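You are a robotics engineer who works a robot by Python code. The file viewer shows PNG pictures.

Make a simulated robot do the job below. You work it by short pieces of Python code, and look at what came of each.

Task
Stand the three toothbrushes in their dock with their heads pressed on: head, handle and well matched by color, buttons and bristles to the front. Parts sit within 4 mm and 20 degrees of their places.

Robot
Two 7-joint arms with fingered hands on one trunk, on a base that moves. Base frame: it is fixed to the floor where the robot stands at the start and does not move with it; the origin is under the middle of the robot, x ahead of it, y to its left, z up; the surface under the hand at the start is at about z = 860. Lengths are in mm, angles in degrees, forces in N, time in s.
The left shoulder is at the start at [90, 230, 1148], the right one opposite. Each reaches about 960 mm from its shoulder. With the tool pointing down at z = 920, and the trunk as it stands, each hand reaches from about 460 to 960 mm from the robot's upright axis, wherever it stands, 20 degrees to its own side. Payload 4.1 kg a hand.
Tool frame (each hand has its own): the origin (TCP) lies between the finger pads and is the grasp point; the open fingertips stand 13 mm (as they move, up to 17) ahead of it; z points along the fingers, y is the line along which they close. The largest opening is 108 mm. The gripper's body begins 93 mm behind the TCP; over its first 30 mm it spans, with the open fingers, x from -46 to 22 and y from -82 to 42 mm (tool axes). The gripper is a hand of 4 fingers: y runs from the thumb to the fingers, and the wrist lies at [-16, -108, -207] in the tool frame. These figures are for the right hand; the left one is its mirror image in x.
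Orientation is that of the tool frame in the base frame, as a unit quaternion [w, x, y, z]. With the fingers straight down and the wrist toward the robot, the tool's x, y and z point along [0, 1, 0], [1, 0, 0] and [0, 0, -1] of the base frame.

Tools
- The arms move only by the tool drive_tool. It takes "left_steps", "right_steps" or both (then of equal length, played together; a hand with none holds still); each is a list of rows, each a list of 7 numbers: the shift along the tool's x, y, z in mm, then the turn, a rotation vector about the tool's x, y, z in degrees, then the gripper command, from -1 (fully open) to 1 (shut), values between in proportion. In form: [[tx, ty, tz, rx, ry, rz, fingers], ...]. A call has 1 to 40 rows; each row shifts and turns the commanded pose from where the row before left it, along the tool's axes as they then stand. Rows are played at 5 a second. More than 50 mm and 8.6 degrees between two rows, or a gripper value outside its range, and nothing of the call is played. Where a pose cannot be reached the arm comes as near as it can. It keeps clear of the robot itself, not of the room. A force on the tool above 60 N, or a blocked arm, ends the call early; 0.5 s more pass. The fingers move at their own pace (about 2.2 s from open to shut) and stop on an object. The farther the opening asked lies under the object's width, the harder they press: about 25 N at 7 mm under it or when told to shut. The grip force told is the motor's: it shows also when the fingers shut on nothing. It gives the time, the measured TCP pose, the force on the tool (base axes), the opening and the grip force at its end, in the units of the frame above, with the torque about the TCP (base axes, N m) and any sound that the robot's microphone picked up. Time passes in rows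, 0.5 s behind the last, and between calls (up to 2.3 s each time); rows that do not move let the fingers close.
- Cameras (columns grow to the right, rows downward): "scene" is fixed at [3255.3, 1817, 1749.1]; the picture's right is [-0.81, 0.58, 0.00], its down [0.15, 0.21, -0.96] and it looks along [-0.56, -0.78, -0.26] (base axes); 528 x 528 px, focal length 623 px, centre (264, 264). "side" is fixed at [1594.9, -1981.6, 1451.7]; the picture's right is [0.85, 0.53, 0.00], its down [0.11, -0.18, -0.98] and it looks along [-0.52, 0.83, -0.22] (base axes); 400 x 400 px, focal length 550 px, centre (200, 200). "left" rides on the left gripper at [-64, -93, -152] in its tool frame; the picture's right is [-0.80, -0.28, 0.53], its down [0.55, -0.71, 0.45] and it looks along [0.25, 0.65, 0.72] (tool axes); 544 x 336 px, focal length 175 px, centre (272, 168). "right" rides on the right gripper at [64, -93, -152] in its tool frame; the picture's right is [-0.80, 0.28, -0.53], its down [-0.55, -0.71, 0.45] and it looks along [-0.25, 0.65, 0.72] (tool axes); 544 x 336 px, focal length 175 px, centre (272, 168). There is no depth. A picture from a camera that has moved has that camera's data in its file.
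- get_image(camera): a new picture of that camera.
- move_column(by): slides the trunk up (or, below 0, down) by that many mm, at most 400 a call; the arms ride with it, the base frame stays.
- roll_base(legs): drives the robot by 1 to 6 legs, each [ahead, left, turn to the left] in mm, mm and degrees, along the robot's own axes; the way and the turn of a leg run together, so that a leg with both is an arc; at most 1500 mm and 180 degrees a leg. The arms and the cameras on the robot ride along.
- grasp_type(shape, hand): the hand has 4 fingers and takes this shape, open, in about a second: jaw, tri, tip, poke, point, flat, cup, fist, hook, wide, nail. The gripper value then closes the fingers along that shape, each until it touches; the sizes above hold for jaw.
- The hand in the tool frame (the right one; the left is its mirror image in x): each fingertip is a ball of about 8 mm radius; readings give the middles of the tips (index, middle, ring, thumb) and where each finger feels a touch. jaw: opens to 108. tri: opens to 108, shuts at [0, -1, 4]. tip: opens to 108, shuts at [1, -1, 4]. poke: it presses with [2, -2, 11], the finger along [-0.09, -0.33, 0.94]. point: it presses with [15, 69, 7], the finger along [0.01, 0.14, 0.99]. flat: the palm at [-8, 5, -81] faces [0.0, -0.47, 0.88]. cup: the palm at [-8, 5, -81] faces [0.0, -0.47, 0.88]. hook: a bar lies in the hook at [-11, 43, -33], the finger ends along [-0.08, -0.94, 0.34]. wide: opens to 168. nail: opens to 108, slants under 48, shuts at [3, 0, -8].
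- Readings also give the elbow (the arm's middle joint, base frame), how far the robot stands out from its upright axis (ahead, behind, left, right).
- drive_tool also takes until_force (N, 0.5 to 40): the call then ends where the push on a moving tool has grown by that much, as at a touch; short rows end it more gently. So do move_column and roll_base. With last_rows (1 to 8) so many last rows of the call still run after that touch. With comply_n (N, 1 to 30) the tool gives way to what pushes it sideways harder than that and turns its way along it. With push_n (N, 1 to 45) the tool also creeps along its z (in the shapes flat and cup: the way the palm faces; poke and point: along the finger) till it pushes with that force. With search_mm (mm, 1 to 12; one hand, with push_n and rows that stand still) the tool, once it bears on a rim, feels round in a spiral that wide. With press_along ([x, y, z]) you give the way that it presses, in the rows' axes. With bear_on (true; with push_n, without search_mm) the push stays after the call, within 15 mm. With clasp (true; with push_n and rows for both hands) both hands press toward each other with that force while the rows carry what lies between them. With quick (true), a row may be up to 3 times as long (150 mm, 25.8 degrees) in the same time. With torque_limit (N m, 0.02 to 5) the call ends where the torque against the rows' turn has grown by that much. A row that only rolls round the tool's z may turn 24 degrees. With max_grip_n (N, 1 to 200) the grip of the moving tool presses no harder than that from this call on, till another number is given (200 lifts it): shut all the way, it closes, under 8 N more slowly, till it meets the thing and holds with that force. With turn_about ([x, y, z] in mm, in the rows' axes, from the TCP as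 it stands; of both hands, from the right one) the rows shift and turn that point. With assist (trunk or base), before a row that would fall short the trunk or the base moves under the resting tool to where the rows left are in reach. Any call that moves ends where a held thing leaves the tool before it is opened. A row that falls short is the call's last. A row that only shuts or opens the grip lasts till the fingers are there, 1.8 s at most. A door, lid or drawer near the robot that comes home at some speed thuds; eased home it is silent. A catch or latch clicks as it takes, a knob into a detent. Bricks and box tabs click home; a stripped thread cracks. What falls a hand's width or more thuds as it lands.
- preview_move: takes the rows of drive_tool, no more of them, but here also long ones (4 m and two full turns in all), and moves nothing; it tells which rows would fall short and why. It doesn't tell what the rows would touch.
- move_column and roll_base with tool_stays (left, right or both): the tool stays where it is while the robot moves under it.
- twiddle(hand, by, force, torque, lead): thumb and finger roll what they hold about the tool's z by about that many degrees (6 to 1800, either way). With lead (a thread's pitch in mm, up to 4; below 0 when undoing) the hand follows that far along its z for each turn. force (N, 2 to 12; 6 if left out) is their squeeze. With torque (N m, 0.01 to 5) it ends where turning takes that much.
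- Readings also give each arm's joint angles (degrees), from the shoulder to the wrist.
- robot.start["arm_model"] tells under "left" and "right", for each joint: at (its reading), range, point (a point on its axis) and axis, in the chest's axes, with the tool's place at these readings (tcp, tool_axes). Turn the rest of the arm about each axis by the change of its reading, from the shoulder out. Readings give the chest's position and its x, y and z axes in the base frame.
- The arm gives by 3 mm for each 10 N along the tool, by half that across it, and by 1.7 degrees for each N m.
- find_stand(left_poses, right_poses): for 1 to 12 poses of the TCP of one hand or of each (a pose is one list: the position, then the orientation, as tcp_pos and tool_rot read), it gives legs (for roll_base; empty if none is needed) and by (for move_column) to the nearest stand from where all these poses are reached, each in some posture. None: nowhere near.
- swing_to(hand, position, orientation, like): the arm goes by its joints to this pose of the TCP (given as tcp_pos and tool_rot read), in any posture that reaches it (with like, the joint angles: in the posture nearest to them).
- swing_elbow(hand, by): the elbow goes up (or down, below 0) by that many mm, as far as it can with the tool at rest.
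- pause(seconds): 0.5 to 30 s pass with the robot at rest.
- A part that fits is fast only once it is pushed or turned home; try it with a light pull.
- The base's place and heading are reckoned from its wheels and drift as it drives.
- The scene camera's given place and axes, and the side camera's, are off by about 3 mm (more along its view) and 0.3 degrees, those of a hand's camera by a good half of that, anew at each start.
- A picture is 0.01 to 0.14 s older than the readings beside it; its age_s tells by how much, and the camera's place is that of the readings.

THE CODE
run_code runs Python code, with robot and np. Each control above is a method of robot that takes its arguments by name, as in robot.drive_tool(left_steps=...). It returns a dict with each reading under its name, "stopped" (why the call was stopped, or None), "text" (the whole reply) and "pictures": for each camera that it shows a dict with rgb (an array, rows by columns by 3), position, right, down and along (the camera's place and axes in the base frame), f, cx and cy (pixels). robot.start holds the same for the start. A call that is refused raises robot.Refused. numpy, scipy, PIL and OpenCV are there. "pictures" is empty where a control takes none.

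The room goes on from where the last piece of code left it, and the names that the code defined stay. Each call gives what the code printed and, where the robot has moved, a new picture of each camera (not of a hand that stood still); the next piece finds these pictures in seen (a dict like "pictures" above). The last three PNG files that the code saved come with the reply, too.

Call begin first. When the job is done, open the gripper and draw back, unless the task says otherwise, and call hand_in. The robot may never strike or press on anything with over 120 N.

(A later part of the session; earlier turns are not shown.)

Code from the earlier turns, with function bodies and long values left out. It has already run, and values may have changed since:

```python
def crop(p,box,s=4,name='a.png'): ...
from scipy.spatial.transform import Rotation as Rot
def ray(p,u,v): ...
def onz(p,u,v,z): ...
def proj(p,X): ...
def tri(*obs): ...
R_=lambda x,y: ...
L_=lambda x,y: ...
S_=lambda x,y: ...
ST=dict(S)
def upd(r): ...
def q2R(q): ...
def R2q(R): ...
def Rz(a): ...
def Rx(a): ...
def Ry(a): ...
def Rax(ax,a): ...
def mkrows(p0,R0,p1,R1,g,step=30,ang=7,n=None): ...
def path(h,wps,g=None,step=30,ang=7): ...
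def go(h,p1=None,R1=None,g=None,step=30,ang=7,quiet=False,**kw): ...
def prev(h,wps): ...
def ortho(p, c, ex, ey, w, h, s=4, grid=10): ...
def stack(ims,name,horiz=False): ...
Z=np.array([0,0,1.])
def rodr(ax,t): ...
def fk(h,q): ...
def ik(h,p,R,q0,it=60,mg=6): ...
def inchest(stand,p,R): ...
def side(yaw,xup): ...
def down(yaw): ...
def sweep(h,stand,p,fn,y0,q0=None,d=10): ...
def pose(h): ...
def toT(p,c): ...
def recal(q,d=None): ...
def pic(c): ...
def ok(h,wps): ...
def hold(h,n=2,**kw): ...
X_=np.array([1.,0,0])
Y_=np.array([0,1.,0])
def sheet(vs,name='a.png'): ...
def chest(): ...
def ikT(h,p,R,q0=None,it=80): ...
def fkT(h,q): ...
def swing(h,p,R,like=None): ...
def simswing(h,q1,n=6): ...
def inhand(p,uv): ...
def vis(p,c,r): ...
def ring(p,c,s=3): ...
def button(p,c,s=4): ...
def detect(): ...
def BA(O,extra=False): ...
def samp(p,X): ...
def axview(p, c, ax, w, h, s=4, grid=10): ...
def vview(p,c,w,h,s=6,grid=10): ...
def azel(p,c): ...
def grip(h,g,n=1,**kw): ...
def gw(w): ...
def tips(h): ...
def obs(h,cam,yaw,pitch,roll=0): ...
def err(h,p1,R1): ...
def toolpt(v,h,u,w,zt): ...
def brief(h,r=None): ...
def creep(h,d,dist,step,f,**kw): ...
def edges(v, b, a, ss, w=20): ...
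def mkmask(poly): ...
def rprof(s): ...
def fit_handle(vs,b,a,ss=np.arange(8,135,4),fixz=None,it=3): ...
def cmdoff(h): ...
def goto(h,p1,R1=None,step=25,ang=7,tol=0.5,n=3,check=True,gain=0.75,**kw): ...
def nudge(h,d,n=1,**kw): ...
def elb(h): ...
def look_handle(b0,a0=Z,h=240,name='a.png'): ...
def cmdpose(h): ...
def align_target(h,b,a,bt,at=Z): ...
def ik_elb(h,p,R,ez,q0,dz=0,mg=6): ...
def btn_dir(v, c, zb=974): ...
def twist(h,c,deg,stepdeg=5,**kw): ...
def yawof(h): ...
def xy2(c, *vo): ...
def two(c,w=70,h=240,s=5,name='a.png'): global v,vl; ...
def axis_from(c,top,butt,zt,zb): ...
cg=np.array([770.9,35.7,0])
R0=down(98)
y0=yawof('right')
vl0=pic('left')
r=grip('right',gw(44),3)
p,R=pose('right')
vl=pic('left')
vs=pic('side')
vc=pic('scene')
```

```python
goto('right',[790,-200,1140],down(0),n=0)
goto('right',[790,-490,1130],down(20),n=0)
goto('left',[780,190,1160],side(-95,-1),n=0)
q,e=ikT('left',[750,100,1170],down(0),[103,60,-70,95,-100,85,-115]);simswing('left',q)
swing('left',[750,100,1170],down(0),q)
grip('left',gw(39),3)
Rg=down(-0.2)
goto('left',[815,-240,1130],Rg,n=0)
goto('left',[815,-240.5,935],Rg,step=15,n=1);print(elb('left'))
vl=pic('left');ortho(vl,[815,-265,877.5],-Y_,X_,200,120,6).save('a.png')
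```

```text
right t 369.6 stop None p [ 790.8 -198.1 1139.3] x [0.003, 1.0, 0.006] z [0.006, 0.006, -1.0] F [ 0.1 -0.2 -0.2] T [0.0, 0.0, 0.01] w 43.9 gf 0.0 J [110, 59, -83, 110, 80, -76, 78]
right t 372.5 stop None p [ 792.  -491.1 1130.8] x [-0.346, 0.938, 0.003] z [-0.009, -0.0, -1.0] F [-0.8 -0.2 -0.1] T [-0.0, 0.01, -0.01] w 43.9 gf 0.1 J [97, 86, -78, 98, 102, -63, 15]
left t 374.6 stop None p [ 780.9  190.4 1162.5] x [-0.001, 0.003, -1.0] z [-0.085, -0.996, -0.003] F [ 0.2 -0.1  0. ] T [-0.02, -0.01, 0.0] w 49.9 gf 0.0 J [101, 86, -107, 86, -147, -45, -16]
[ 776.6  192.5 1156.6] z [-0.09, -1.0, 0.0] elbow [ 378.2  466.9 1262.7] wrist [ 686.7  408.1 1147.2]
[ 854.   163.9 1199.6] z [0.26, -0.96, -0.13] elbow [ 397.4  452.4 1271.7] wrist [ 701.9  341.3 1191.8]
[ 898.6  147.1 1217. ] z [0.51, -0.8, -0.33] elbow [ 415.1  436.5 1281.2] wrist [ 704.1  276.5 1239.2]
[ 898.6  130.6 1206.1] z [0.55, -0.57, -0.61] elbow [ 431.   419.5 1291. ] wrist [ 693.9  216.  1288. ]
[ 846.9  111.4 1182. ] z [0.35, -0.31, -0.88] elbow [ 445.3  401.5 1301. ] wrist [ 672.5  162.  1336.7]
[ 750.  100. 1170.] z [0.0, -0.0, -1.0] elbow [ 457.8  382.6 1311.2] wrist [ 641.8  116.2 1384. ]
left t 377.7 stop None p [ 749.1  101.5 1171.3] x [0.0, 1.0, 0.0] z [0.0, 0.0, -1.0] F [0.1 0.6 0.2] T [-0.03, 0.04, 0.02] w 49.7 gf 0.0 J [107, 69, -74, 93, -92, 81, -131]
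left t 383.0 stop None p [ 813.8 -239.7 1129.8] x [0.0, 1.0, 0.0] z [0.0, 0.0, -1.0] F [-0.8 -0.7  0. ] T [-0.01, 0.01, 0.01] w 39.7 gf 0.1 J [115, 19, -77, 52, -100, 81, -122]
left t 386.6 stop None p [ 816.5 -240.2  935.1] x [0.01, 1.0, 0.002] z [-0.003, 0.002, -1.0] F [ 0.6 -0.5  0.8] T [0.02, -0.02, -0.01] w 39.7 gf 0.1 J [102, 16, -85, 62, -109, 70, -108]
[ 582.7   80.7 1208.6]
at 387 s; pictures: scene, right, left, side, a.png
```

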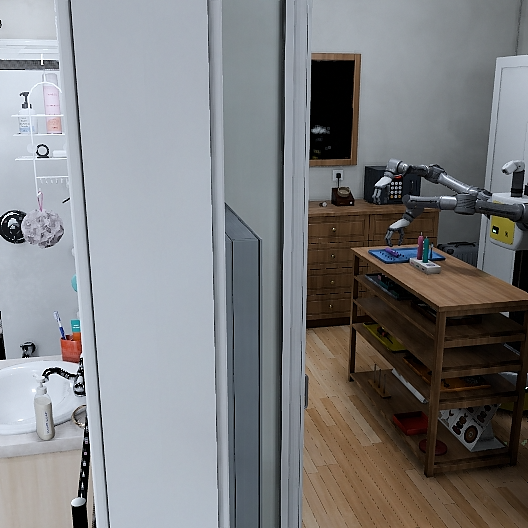

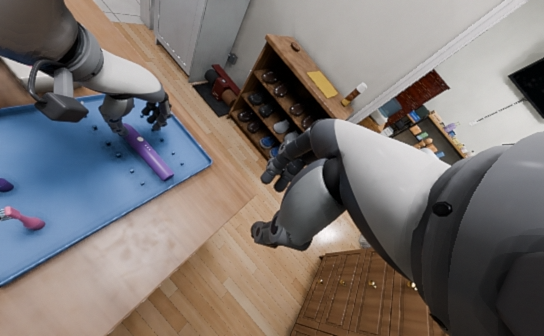

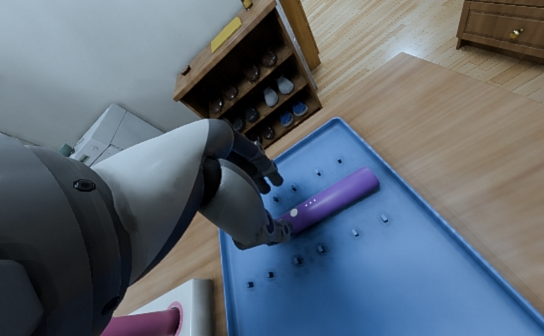

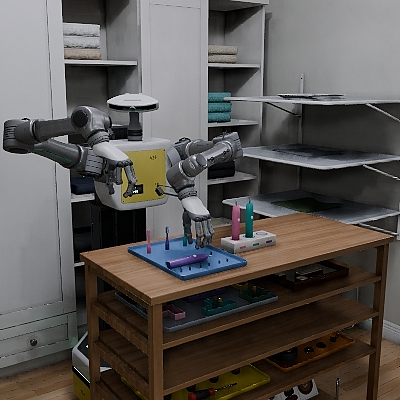

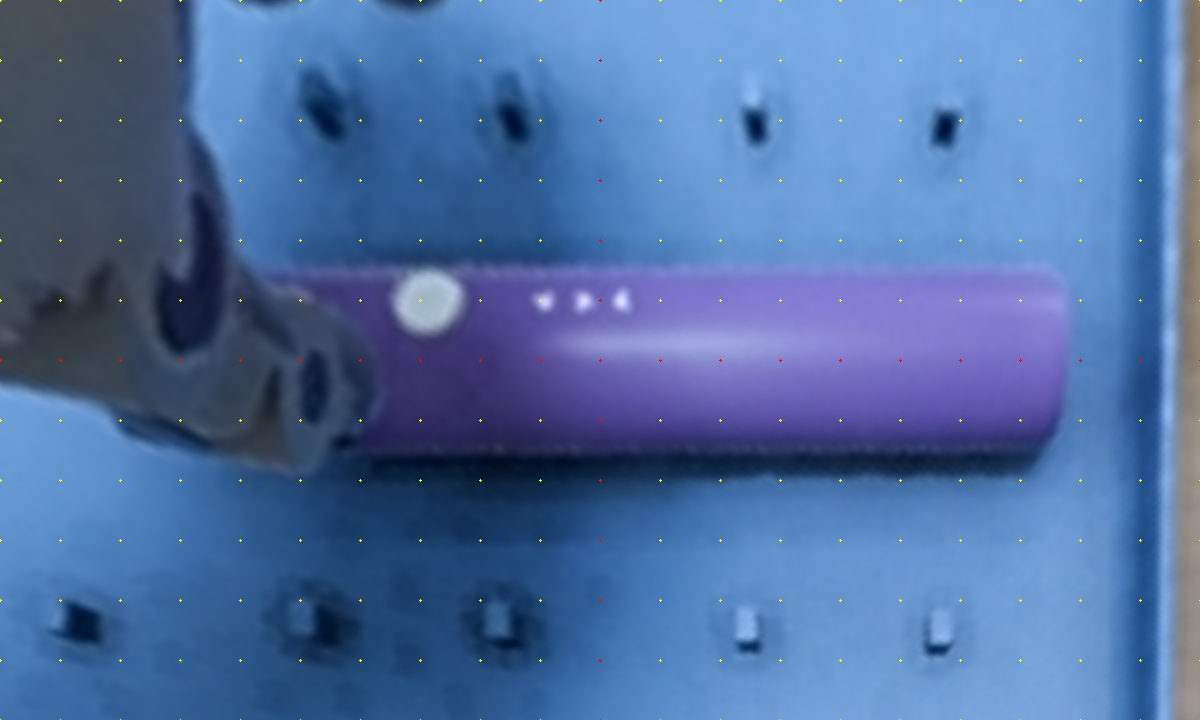

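```python
goto('left',[815,-236,892],Rg,step=8,n=1,until_force=5)
goto('left',[815,-236,879],Rg,step=3,n=2,until_force=4)
r=grip('left',gw(13),3,max_grip_n=12);brief('left',r)
nudge('left',[0,0,12],3)
r=hold('left',5);brief('left',r)
goto('left',[815,-236,1000],Rg,step=15,n=0)
```

```text
left t 389.8 stop None p [ 815.2 -235.9  891.6] x [0.0, 1.0, -0.006] z [0.006, -0.006, -1.0] F [-0.8  0.6 -0.3] T [-0.0, 0.03, 0.02] w 39.7 gf 0.0 J [99, 16, -87, 63, -112, 67, -104]
left t 392.6 stop None p [ 815.6 -235.5  878.9] x [0.006, 1.0, 0.001] z [-0.002, 0.001, -1.0] F [0.9 0.  0.4] T [-0.01, 0.03, 0.01] w 39.7 gf 0.2 J [98, 15, -88, 62, -113, 67, -104]
left t 394.3 stop None p [ 815.7 -235.4  878.8] x [0.005, 1.0, 0.001] z [-0.002, 0.001, -1.0] F [-0.1 -0.   0.2] T [-0.04, -0.01, 0.0] w 24.5 gf 11.6 J [98, 15, -88, 63, -113, 67, -104]
    left_touch [[-8.9, 14.2, 4.0], [8.7, 13.7, 4.5], [26.7, 12.1, 0.3], [0.8, -13.9, 3.4]]
left t 395.6 stop None p [ 815.2 -234.7  890.9] x [0.005, 1.0, 0.004] z [-0.002, 0.004, -1.0] F [-0.1 -0.5 -1.3] T [0.03, 0.0, 0.02] w 24.2 gf 12.3 J [99, 16, -87, 63, -112, 67, -105]
    left_touch [[-8.4, 14.0, 3.8], [9.3, 12.8, 3.1], [27.2, 12.9, 1.4], [1.0, -13.9, 2.5]]
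left t 397.1 stop None p [ 815.1 -234.8  890.7] x [0.006, 1.0, 0.004] z [-0.002, 0.004, -1.0] F [-0.1  0.1 -0.9] T [0.03, 0.01, 0.03] w 23.9 gf 12.7 J [99, 16, -87, 63, -112, 67, -105]
    left_touch [[-9.4, 13.7, 4.3], [9.0, 13.5, 3.1], [26.7, 12.0, 1.2], [1.1, -13.9, 3.0]]
left t 399.4 stop None p [ 816.8 -234.5  999.6] x [0.005, 1.0, -0.008] z [0.002, -0.008, -1.0] F [ 0.5  0.3 -1. ] T [0.04, -0.01, 0.03] w 24.2 gf 12.4 J [106, 19, -83, 62, -105, 73, -111]
    left_touch [[-9.1, 14.1, 4.7], [9.0, 12.5, 4.8], [27.0, 11.6, 0.7], [1.3, -14.4, 3.2]]
at 399 s; pictures: scene, left, side
```

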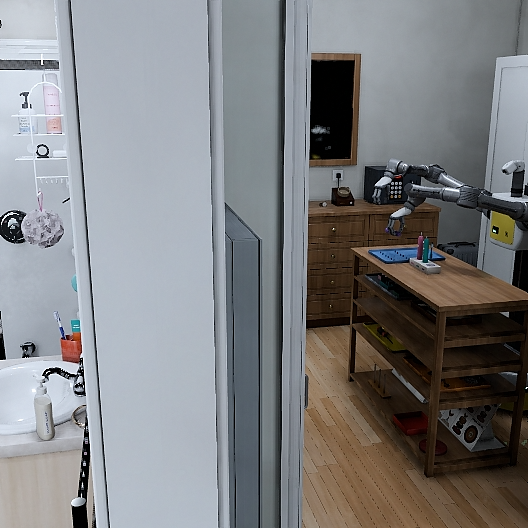

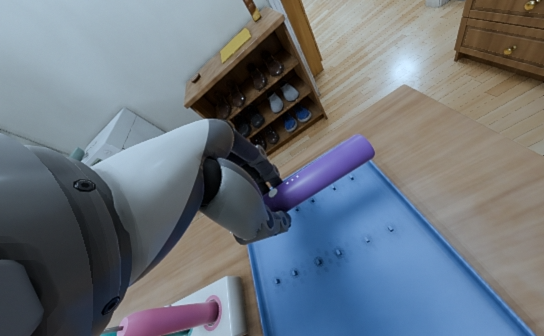

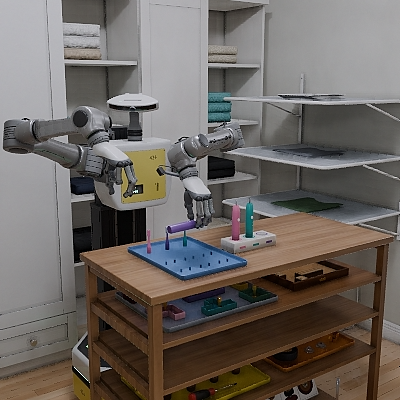

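```python
goto('left',[800,-235,1170],Rg,step=20,n=0)
goto('left',[760,160,1190],down(0),step=25,n=0)
Ru=side(-50,1)
q1,e,pts=ik_elb('left',[772,170,1170],Ru,1220,[79,72,-110,96,32,61,-47]);print(q1,e);simswing('left',q1)
print(ok('left',[([772,170,1170],Ru)]))
```

```text
left t 401.9 stop None p [ 800.7 -235.3 1169.9] x [0.007, 1.0, 0.004] z [0.005, 0.004, -1.0] F [-0.1 -0.1 -1.6] T [0.04, -0.0, -0.02] w 24.2 gf 11.6 J [118, 21, -77, 52, -97, 83, -123]
    left_touch [[-9.3, 14.2, 3.8], [8.8, 12.9, 4.3], [26.9, 12.4, 0.5], [1.0, -13.6, 3.0]]
left t 405.8 stop None p [ 759.1  161.  1191.2] x [-0.002, 1.0, 0.004] z [-0.007, 0.004, -1.0] F [-0.5 -0.5 -1. ] T [0.06, -0.01, 0.02] w 23.6 gf 12.2 J [105, 74, -72, 88, -90, 82, -141]
    left_touch [[-8.5, 12.1, 4.2], [8.9, 13.1, 4.4], [25.7, 11.7, -0.4], [0.9, -14.1, 3.2]]
[ 87.1  83.8 -98.   89.6  22.1  68.7 -18.3] 2.761044771189905e-13
[ 753.8  164.1 1185.7] z [-0.01, 0.0, -1.0] elbow [ 433.8  412.9 1297.7] wrist [ 646.6  179.8 1400.2]
[ 708.6  116.1 1152. ] z [-0.27, -0.5, -0.83] elbow [ 429.1  426.  1280.3] wrist [ 663.2  207.7 1369.7]
[ 687.1   86.8 1156.9] z [-0.29, -0.86, -0.42] elbow [ 422.5  438.7 1263.7] wrist [ 682.9  243.7 1337.6]
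[ 697.9   85.7 1174.9] z [-0.02, -1.0, -0.04] elbow [ 413.9  450.9 1247.9] wrist [ 702.9  288.2 1299.2]
[ 731.9  115.  1182.7] z [0.36, -0.93, 0.11] elbow [ 403.4  462.5 1233.3] wrist [ 718.   340.4 1251.3]
[ 772.  170. 1170.] z [0.64, -0.77, 0.0] elbow [ 391.2  473.4 1220. ] wrist [ 721.9  398.1 1193.2]
left hand would fall short: row 18 (row 18: joint 5, 7 at its end (1 is at the shoulder); short by 4.0 mm and 9.0 degrees; another posture of the arm reaches the last pose; with assist the robot looks for a place from which the rows are in reach)
left fingertips at the last pose, as now bent (base frame): [[762.0, -142.0, 1159.0], [761.0, -142.0, 1178.0], [761.0, -138.0, 1195.0], [797.0, -129.0, 1169.0]]
False
at 406 s; pictures: scene, left, side
```

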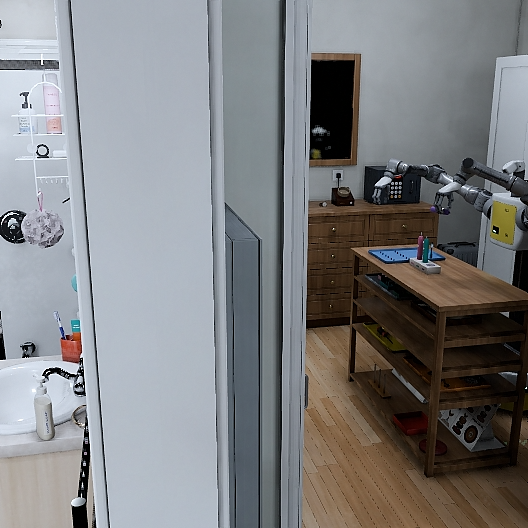

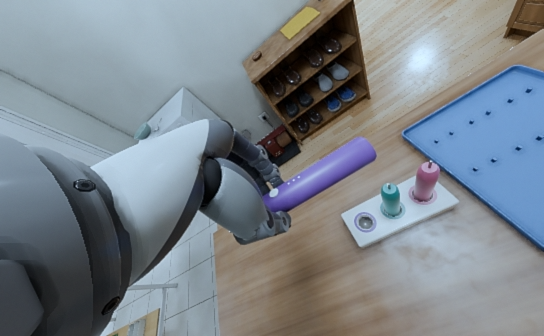

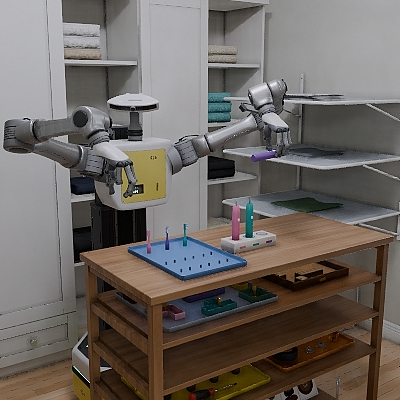

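```python
def jpath(h,q1,bump,pend,Rend,n=8):
    q0=np.array(ST[h+'_joint angles']);w=[]
    for s in np.linspace(0,1,n+1)[1:-1]:
        p,R,_=fkT(h,q0+(q1-q0)*s);w.append((p+np.array(bump)*np.sin(np.pi*s),Rot.from_matrix(R).as_matrix()))
    return w+[(np.array(pend,float),Rend)]
def run_wps(h,w,step=25,ang=6):
    rows=path(h,w,None,step,ang)
    if not ok(h,w):raise RuntimeError('reach')
    while rows:
        r=upd(robot.drive_tool(**{h+'_steps':rows[:40]}));rows=rows[40:]
        if r['stopped']:break
    brief(h,r);print(elb(h));return r
w=jpath('left',q1,[0,60,30],[772,170,1170],Ru)
for p,R in w:print(p,'butt',p-105*R[:,0])
run_wps('left',w)
```

```text
[ 723.8  155.6 1170.5] butt [ 747.5   57.4 1199.1]
[ 700.3  149.  1171.8] butt [ 754.5   69.9 1214.4]
[ 688.   144.5 1182.8] butt [ 771.5   92.8 1219.9]
[ 688.7  142.4 1195.9] butt [ 790.5  120.4 1208.7]
[ 701.2  143.2 1204.5] butt [ 803.3  146.  1180.1]
[ 722.1  147.4 1203.7] butt [ 804.   163.9 1140.1]
[ 747.1  155.9 1192. ] butt [ 792.   171.3 1098.3]
[ 772.  170. 1170.] butt [ 772.  170. 1065.]
left t 414.3 stop None p [ 770.2  169.7 1167.5] x [-0.002, 0.005, 1.0] z [0.649, -0.761, 0.005] F [-0.5 -0.4 -0.9] T [0.02, -0.02, 0.0] w 25.3 gf 11.9 J [74, 84, -81, 90, 16, 66, -14]
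    left_touch [[-8.9, 12.8, 3.2], [9.9, 12.8, 3.1], [27.6, 10.5, 1.4], [1.0, -13.8, 2.8]]
[ 386.   481.4 1185.7]
at 414 s; pictures: scene, left, side
```

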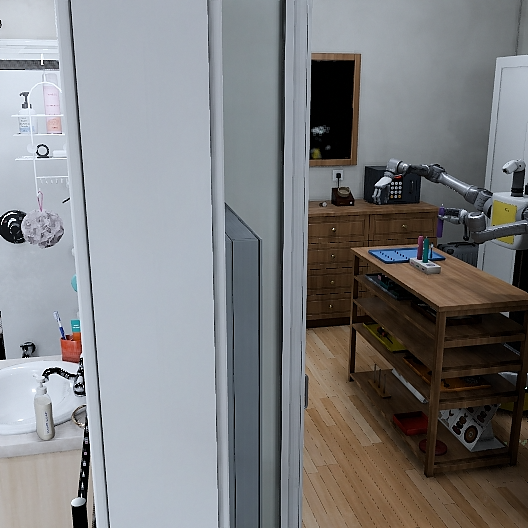

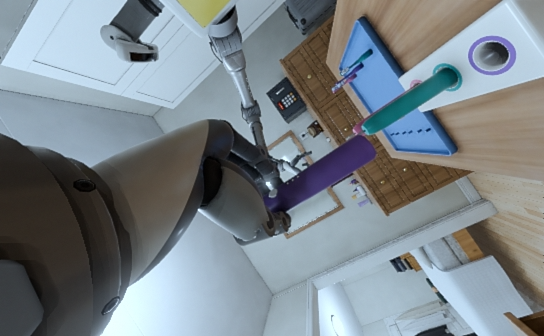

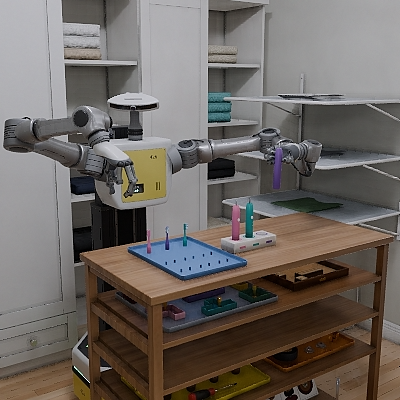

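```python
goto('left',[772,130,1060],Ru,step=15,n=0)
goto('left',[770,100,1030],Ru,step=10,n=1);print(elb('left'))
p,R=obs('right',[570,-150,1105],20,25);print(p)
goto('right',[780,-280,1110],down(15),n=0);goto('right',p,R,n=0);print(elb('right'))
cv=np.array([771.8,97.8,990]);two(cv,80,250,5)
```

```text
left t 417.3 stop None p [ 771.6  129.4 1059.7] x [-0.001, 0.003, 1.0] z [0.641, -0.767, 0.003] F [ 0.3  1.5 -1.5] T [0.02, 0.01, -0.04] w 25.3 gf 12.4 J [66, 78, -83, 94, 16, 61, -26]
    left_touch [[-9.5, 13.0, 3.3], [10.7, 11.9, 3.1], [26.9, 10.6, -0.2], [1.1, -14.2, 3.5]]
left t 419.9 stop None p [ 768.4  100.7 1030.5] x [-0.001, 0.003, 1.0] z [0.641, -0.767, 0.003] F [-0.8 -1.1 -1.7] T [0.01, 0.03, -0.02] w 25.1 gf 12.5 J [63, 75, -82, 95, 16, 57, -29]
    left_touch [[-9.2, 12.9, 3.6], [9.8, 11.7, 2.9], [26.7, 11.5, 0.3], [1.3, -13.3, 3.7]]
[ 415.5  470.3 1125. ]
[ 731.5 -159.3 1006.5]
right t 422.4 stop None p [ 780.1 -280.1 1111.5] x [-0.262, 0.965, -0.001] z [0.004, 0.0, -1.0] F [ 0.2  0.9 -0.3] T [-0.02, 0.01, 0.01] w 43.9 gf 0.0 J [103, 72, -82, 115, 82, -65, 56]
    left_touch [[-9.6, 13.8, 3.4], [9.6, 12.7, 4.0], [26.8, 11.0, -0.5], [1.4, -13.2, 2.5]]
right t 424.5 stop None p [ 728.3 -158.  1007.6] x [-0.335, 0.942, -0.001] z [0.397, 0.14, -0.907] F [-0.8 -0.2  0.3] T [-0.03, -0.0, 0.0] w 43.9 gf 0.1 J [84, 62, -86, 136, 21, -66, 94]
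    left_touch [[-9.5, 12.8, 4.0], [8.8, 11.5, 4.5], [27.3, 10.9, 0.0], [1.8, -14.1, 2.8]]
[ 497.4 -572.3 1178.3]
(50, 20, 342) (-81, -7, 184)
at 425 s; pictures: scene, right, left, side, a.png
```

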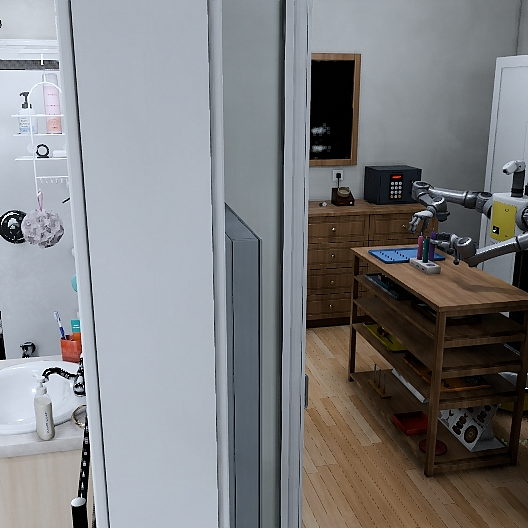

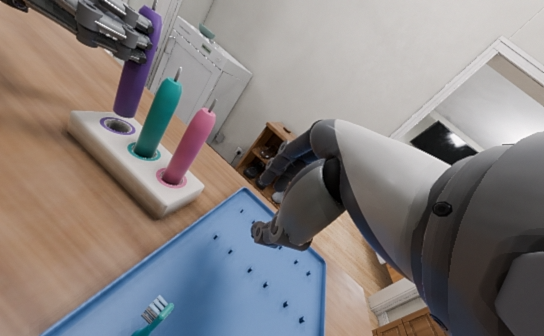

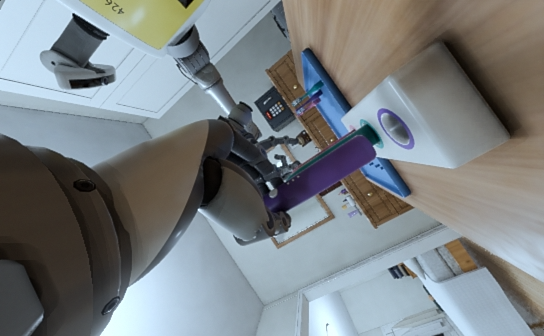

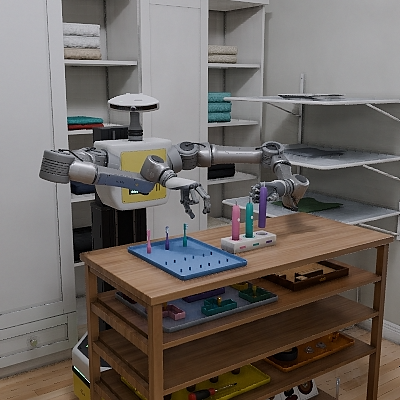

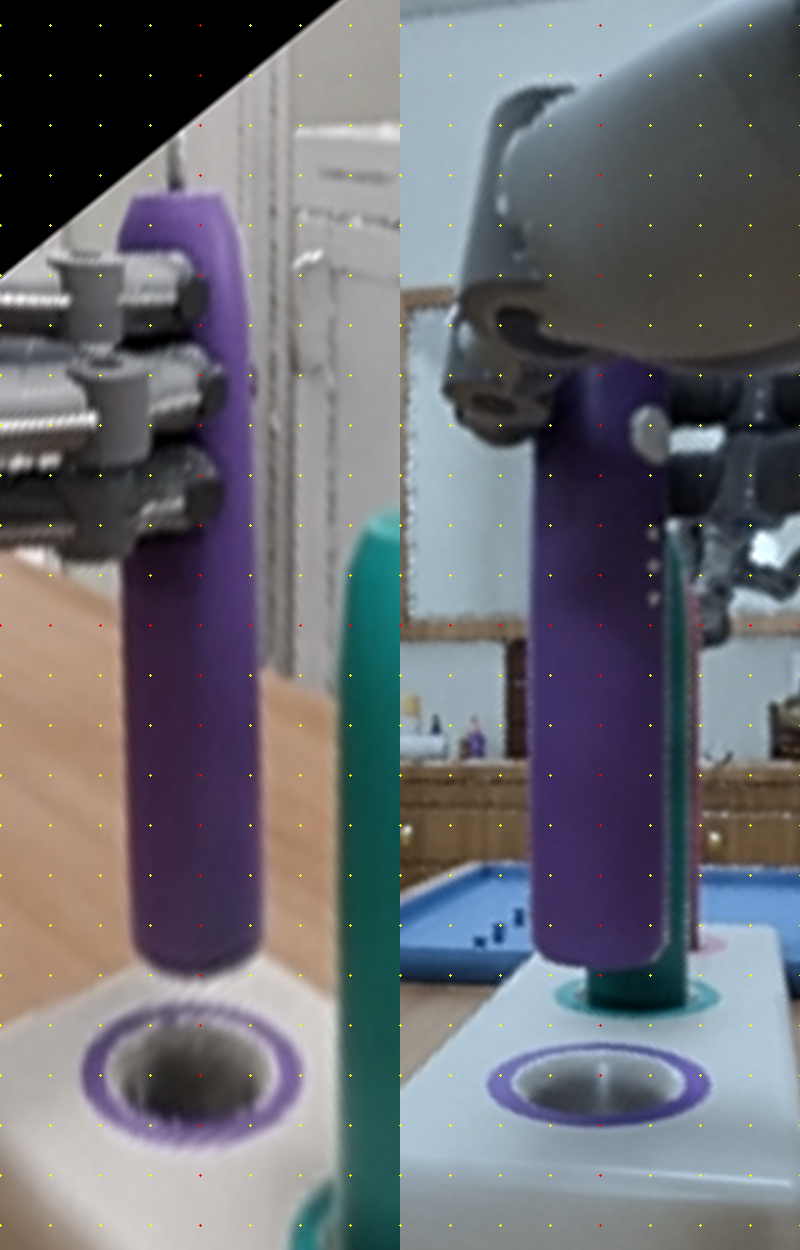

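```python
b,a=axis_from(cv,(-3.4,0.5),(1.0,0.0),1077,925)
pt,Rt=align_target('left',b,a,[771.8,97.8,910])
goto('left',pt,Rt,step=5,ang=2,n=2);print(elb('left'))
two(cv-[0,0,20],80,250,5);print(vl['position'])
crop(pic('side'),(220,130,340,260),8,'b.png')
```

```text
butt [772.   96.5 925. ] axis [-0.009, 0.035, 0.999]
left t 428.4 stop None p [ 770.4   97.8 1017.1] x [0.01, -0.04, 0.999] z [0.642, -0.766, -0.038] F [ 0.   0.4 -1.1] T [0.01, 0.02, 0.01] w 23.5 gf 12.6 J [65, 75, -84, 95, 14, 56, -28]
    left_touch [[-8.3, 13.6, 4.4], [8.7, 11.2, 4.9], [26.8, 11.2, 0.8], [1.2, -14.3, 3.4]]
[ 420.   466.7 1126.3]
(50, 23, 349) (-81, -3, 182)
[745.  277.  959.9]
at 428 s; pictures: scene, left, side, a.png, b.png
```

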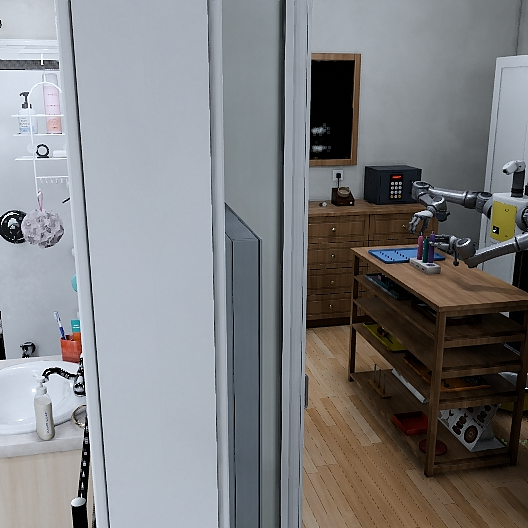

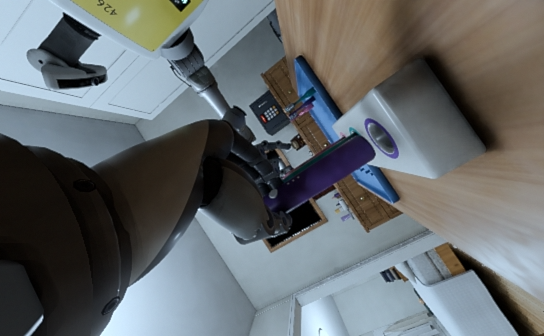

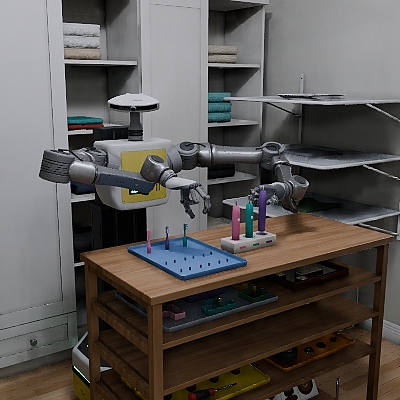

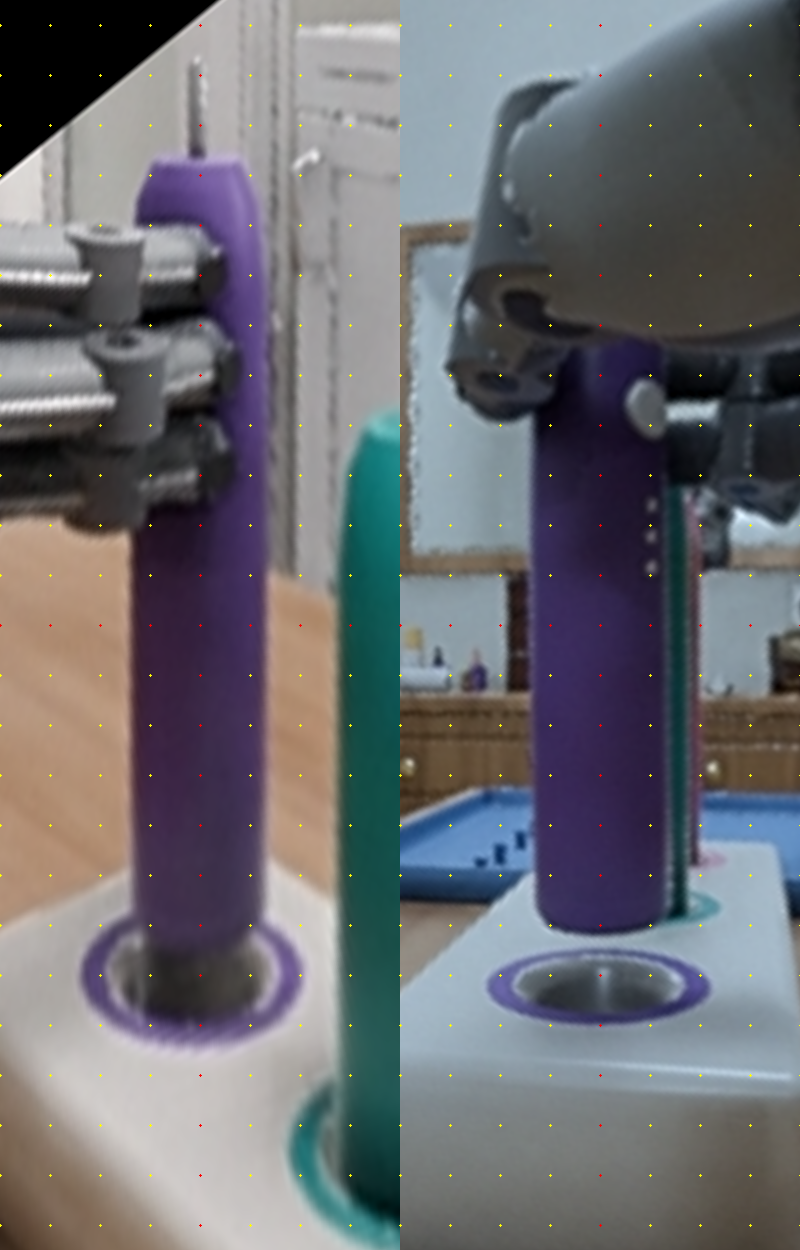

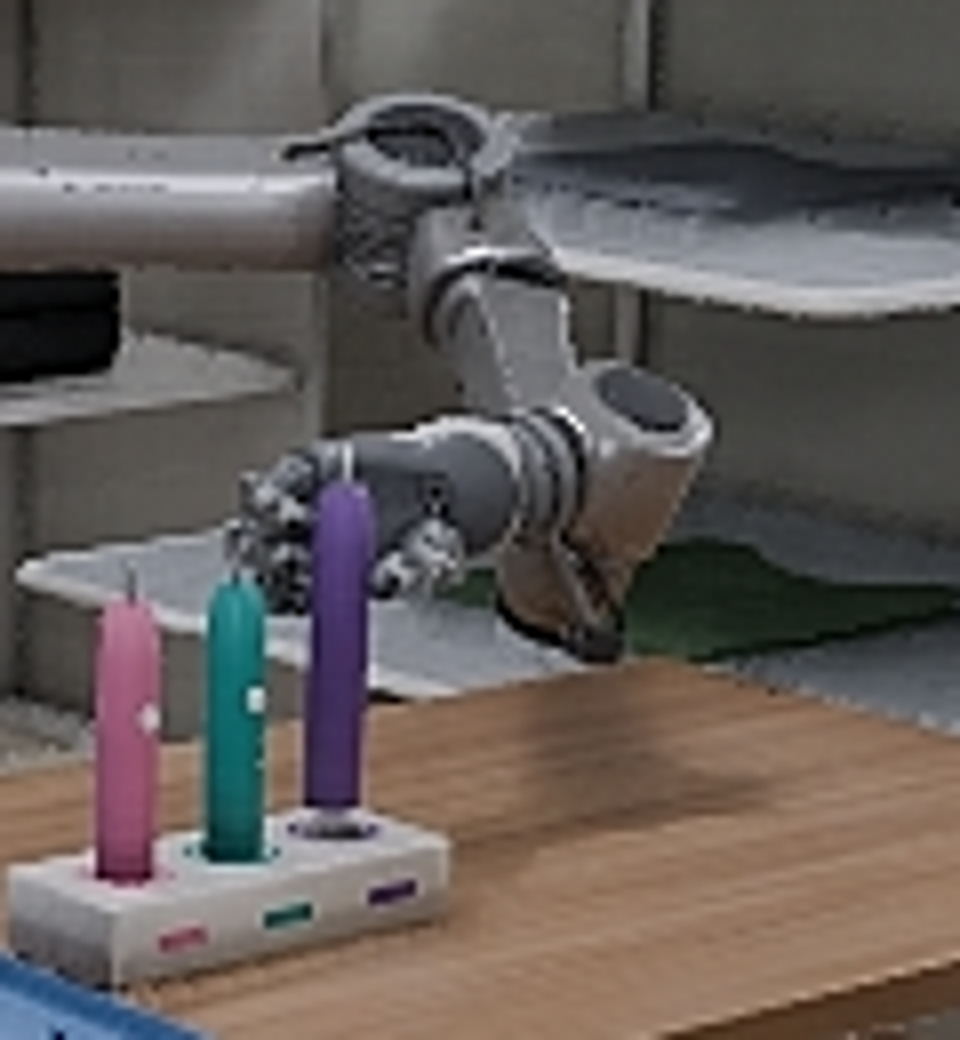

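```python
nudge('left',[0,1.6,0])
r=creep('left',-Z,42,1.3,4);print(elb('left'))
r=hold('left',3);brief('left',r)
two(cv-[0,0,30],80,250,4)
```

```text
left t 429.3 stop None p [ 770.1   99.1 1017.5] x [0.01, -0.04, 0.999] z [0.642, -0.766, -0.038] F [-0.6  0.7 -1.3] T [0.0, -0.03, -0.01] w 23.5 gf 12.7 J [65, 75, -84, 95, 14, 56, -28]
    left_touch [[-7.0, 12.9, 4.0], [9.2, 12.0, 3.1], [27.2, 11.2, -0.1], [0.7, -14.1, 2.9]]
left t 436.3 stop stopped in row 33 (left hand): the force on the tool changed by as much as was asked; the commanded pose now lies on the row's line, as far along as the tool got p [769.5  99.  978.4] x [0.008, -0.04, 0.999] z [0.642, -0.766, -0.035] F [-0.5 -0.3  1.3] T [0.01, -0.04, 0.0] w 24.3 gf 12.3 J [61, 72, -84, 93, 14, 57, -32]
    left_touch [[-8.9, 13.1, 4.2], [8.9, 11.8, 4.2], [26.7, 10.6, 0.7], [1.2, -14.6, 2.8]]
    stopped in row 33 (left hand) the force on the tool changed by as much as was asked; the commanded pose now lies on the row's line, as far along as the tool got
[ 422.8  465.2 1105. ]
left t 437.4 stop None p [769.5  99.  978.4] x [0.008, -0.04, 0.999] z [0.642, -0.766, -0.035] F [-0.3 -0.4  2.3] T [0.02, 0.01, 0.01] w 24.0 gf 12.2 J [61, 72, -84, 93, 14, 57, -32]
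    left_touch [[-9.0, 13.1, 3.4], [9.1, 11.8, 4.1], [26.8, 11.2, 1.1], [1.2, -15.5, 3.2]]
(50, 25, 353) (-81, -11, 187)
at 437 s; pictures: scene, left, side, a.png
```

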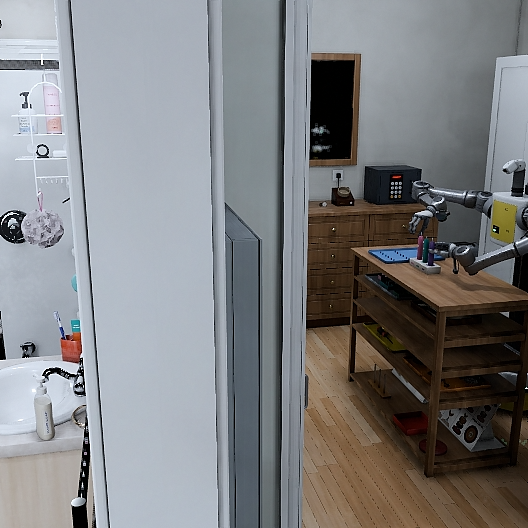

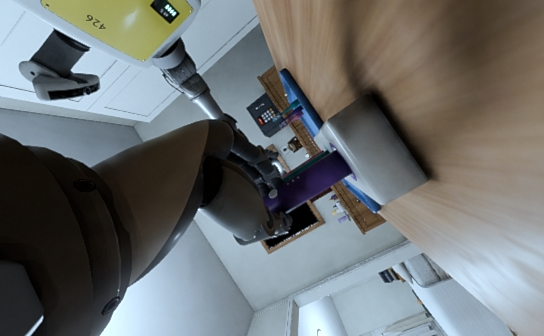

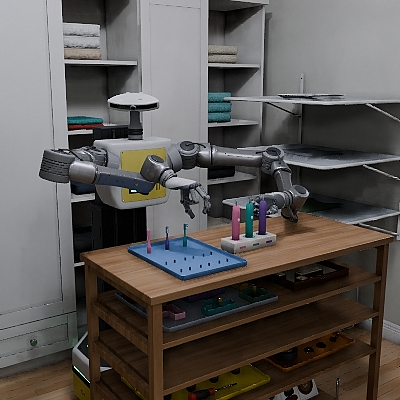

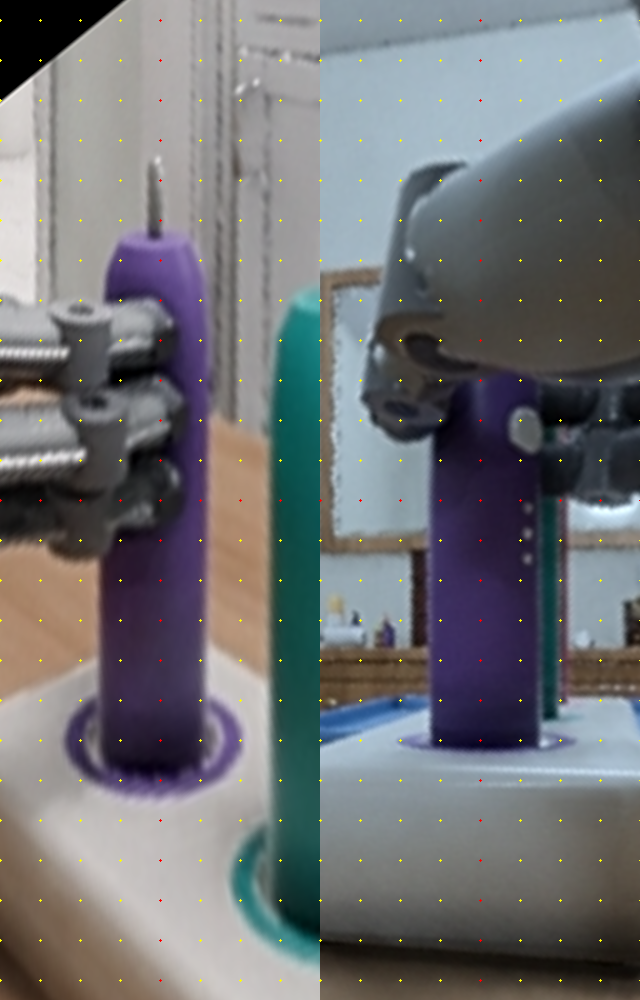

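```python
r=grip('left',gw(46),3)
p,R=pose('left');goto('left',p-70*R[:,2]+[0,0,8],step=10,n=0)
goto('left',[740,230,1070],side(-50,1),step=15,n=0);print(elb('left'))
cv=np.array([771.8,97.8,0])
goto('right',[740,-160,1120],down(40),n=0)
R0=down(85)
print(ok('right',[(cv+[0,0,1110],R0),(cv+[0,0,1003],R0),(cv+[0,0,1003],down(5))]))
goto('right',cv+[0,0,1110],R0,n=0)
goto('right',cv+[0,0,1062],R0,step=10,n=2);print(elb('right'))
two(cv+[0,0,1010],160,240,4);btn_dir(vl,cv).save('b.png')
```

```text
left t 441.1 stop None p [724.1 150.5 986.8] x [0.01, -0.04, 0.999] z [0.642, -0.766, -0.038] F [ 0.9 -0.2  0.2] T [0.01, -0.03, -0.03] w 45.2 gf 0.0 J [57, 81, -83, 98, 13, 61, -33]
left t 443.1 stop None p [ 740.   231.4 1068.6] x [-0.004, -0.003, 1.0] z [0.64, -0.768, -0.0] F [ 0.2 -0.8 -0.4] T [-0.01, -0.01, 0.02] w 45.2 gf 0.0 J [63, 86, -84, 88, 15, 75, -25]
[ 356.   498.2 1159.7]
right t 444.7 stop None p [ 738.3 -159.2 1121.1] x [-0.644, 0.765, 0.002] z [-0.002, 0.0, -1.0] F [ 0.2  0.7 -0.6] T [0.01, 0.0, 0.02] w 43.9 gf 0.0 J [110, 63, -84, 115, 94, -56, 40]
True
right t 447.5 stop None p [ 772.2   97.  1109.9] x [-0.996, 0.088, 0.002] z [-0.002, 0.002, -1.0] F [ 0.2 -0.2  0.1] T [0.0, 0.02, 0.01] w 43.9 gf 0.1 J [107, 22, -68, 67, 115, -65, -17]
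right t 450.5 stop None p [ 772.2   96.2 1061.2] x [-0.996, 0.088, -0.008] z [0.008, -0.001, -1.0] F [-0.4  0.7  0.1] T [0.01, 0.03, 0.0] w 43.9 gf 0.1 J [103, 22, -71, 73, 110, -60, -14]
[ 582.  -300.4 1233.5]
(51, 61, 233) (-80, -1, 315)
at 451 s; pictures: scene, right, left, side, a.png, b.png
```

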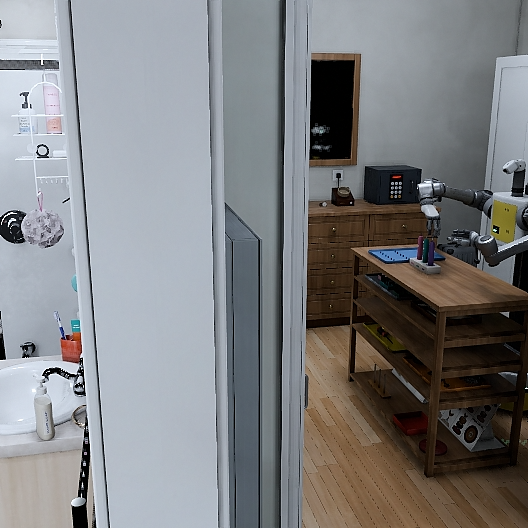

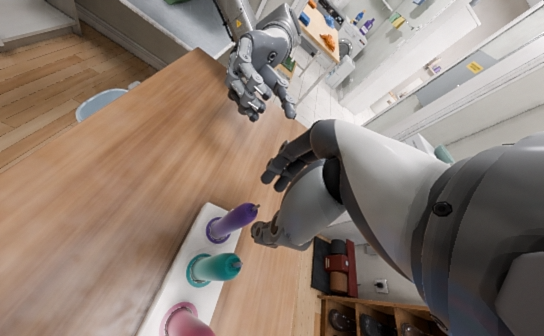

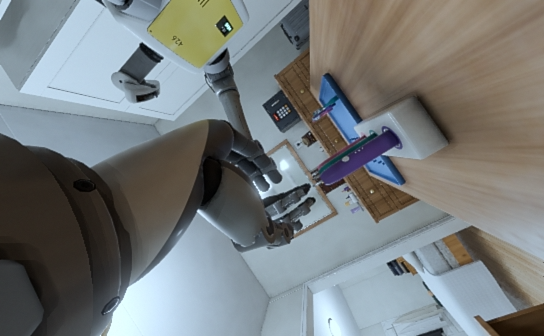

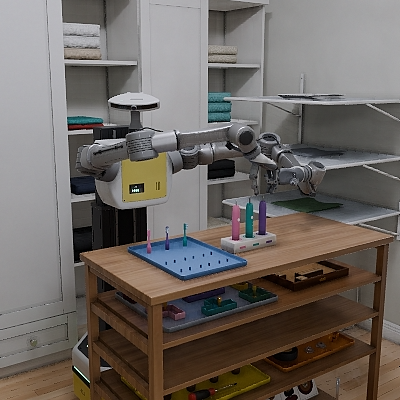

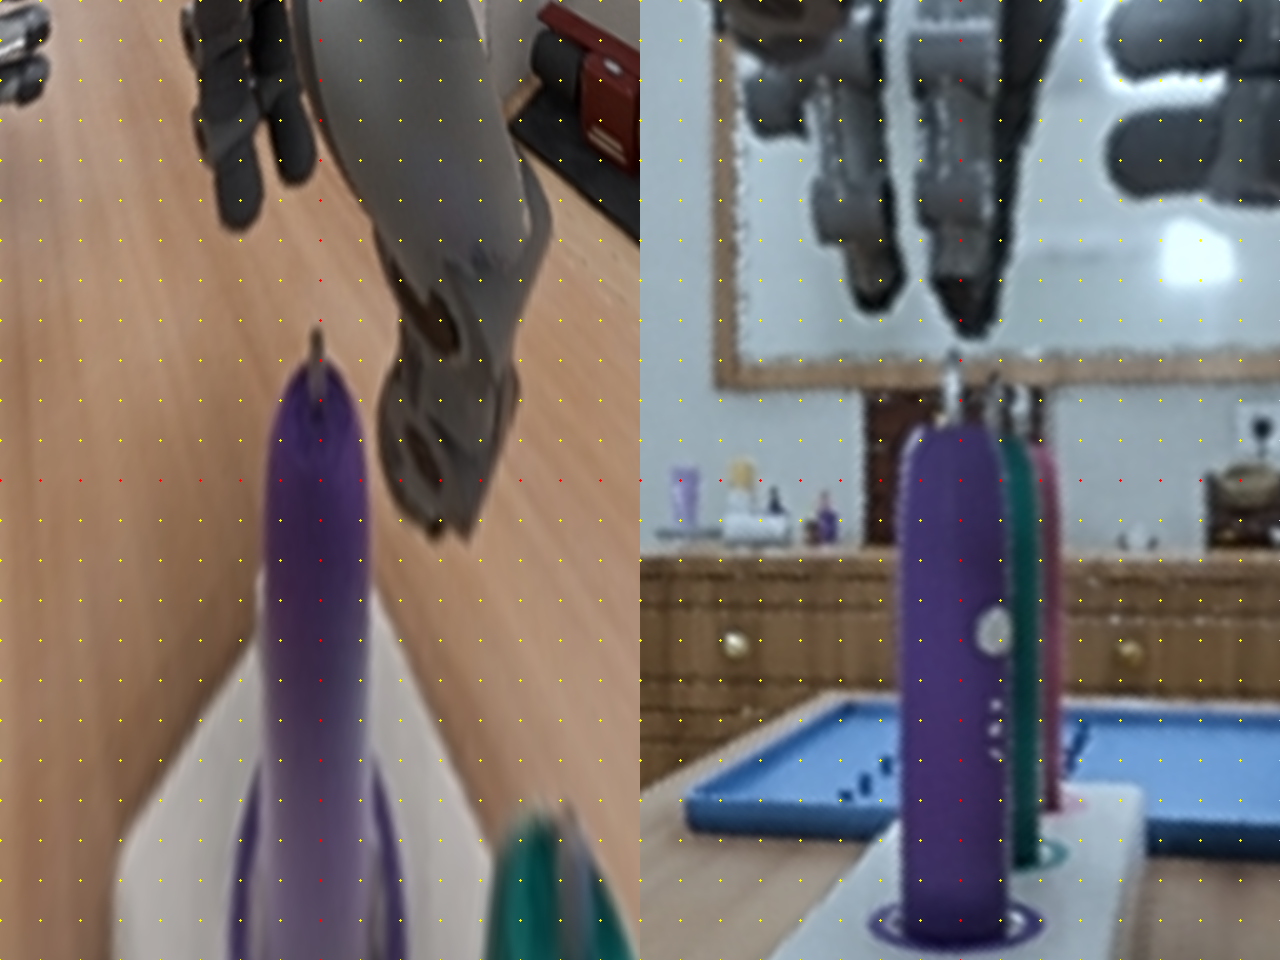

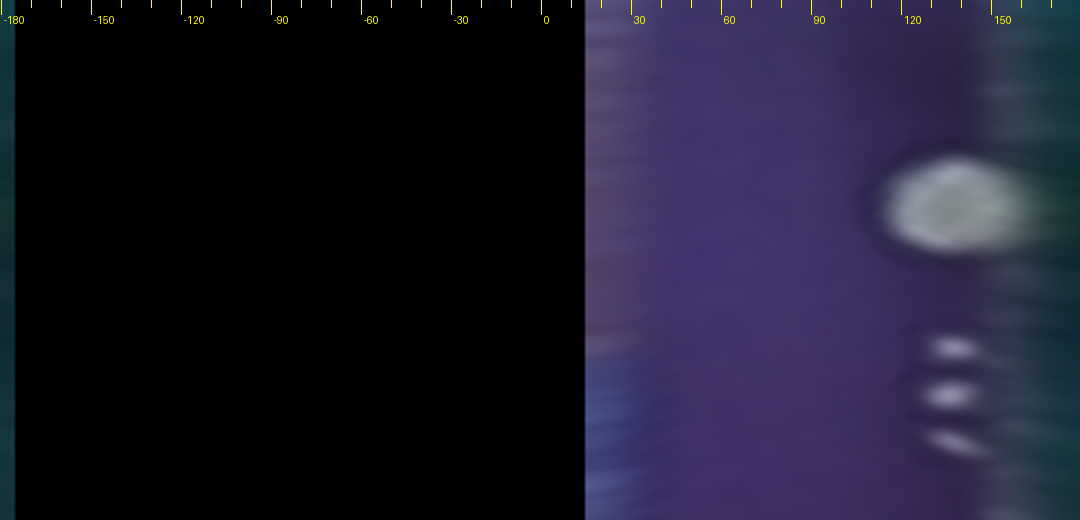

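```python
goto('left',[750,260,1050],side(-50,1),step=15,n=0)
cv=np.array([772.2,97.8,0])
goto('right',cv+[0,0,1004],R0,step=6,n=2,until_force=4)
r=grip('right',gw(15),3,max_grip_n=8);brief('right',r);y0=yawof('right')
r=twist('right',cv,-70,torque_limit=0.35);print(yawof('right')-y0)
r=grip('right',gw(42),3)
r=twist('right',cv,70)
goto('right',cv+[0,0,1004],R0,n=1)
r=grip('right',gw(15),3,max_grip_n=8);brief('right',r);y0=yawof('right')
vl=pic('left');btn_dir(vl,cv).save('b.png');vview(vl,cv+[0,0,980],100,200,5).save('a.png');print(azel(vl,cv))
```

```text
left t 451.7 stop None p [ 749.7  259.9 1048.6] x [-0.003, 0.007, 1.0] z [0.64, -0.769, 0.007] F [ 0.9 -0.7  0.3] T [-0.03, 0.03, -0.05] w 45.2 gf 0.1 J [60, 84, -84, 81, 15, 80, -27]
right t 455.5 stop None p [ 772.9   97.  1003.4] x [-0.997, 0.08, 0.005] z [-0.005, 0.003, -1.0] F [-0.3 -0.4 -0.4] T [0.0, -0.03, 0.01] w 43.9 gf 0.0 J [99, 22, -73, 74, 109, -56, -15]
right t 457.4 stop None p [ 772.7   97.3 1003.6] x [-0.997, 0.08, 0.005] z [-0.005, 0.005, -1.0] F [0.1 0.1 0.2] T [0.05, -0.02, 0.01] w 19.5 gf 7.8 J [99, 22, -73, 74, 109, -56, -15]
    right_touch [[8.9, 13.0, 4.6], [-5.3, 11.2, 5.1], None, [0.6, -12.8, 3.4]]
right t 460.7 stop None p [ 771.5   97.  1003.8] x [-0.263, 0.965, 0.005] z [0.005, 0.006, -1.0] F [-0.3 -0.7  2.2] T [-0.01, 0.04, 0.0] w 18.6 gf 8.1 J [112, 21, -96, 92, 72, -61, 89]
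    right_touch [[7.9, 12.0, 5.7], [-5.2, 10.8, 4.9], None, [1.0, -12.5, 4.2]]
-70.13391760078652
right t 465.9 stop None p [ 773.2   98.5 1002.6] x [-0.997, 0.08, 0.002] z [-0.001, 0.008, -1.0] F [-0.1 -0.6  0.4] T [0.04, 0.01, 0.0] w 41.7 gf 0.0 J [99, 22, -74, 75, 108, -55, -15]
right t 467.1 stop None p [ 771.3   97.9 1003.9] x [-0.996, 0.088, -0.003] z [0.004, 0.003, -1.0] F [-0.7 -0.7  1. ] T [-0.01, -0.03, 0.0] w 41.7 gf 0.0 J [100, 22, -76, 76, 109, -54, -14]
right t 469.0 stop None p [ 771.4   98.  1003.7] x [-0.996, 0.088, -0.003] z [0.004, 0.003, -1.0] F [-0.1  0.2  0.1] T [-0.01, 0.01, 0.01] w 24.6 gf 5.3 J [100, 22, -76, 76, 109, -54, -14]
    right_touch [[6.8, 13.5, 3.4], [-6.4, 12.0, 3.6], None, [0.2, -12.2, 3.3]]
(-82, 71, 1041)
at 469 s; pictures: scene, right, left, side, b.png, a.png
```

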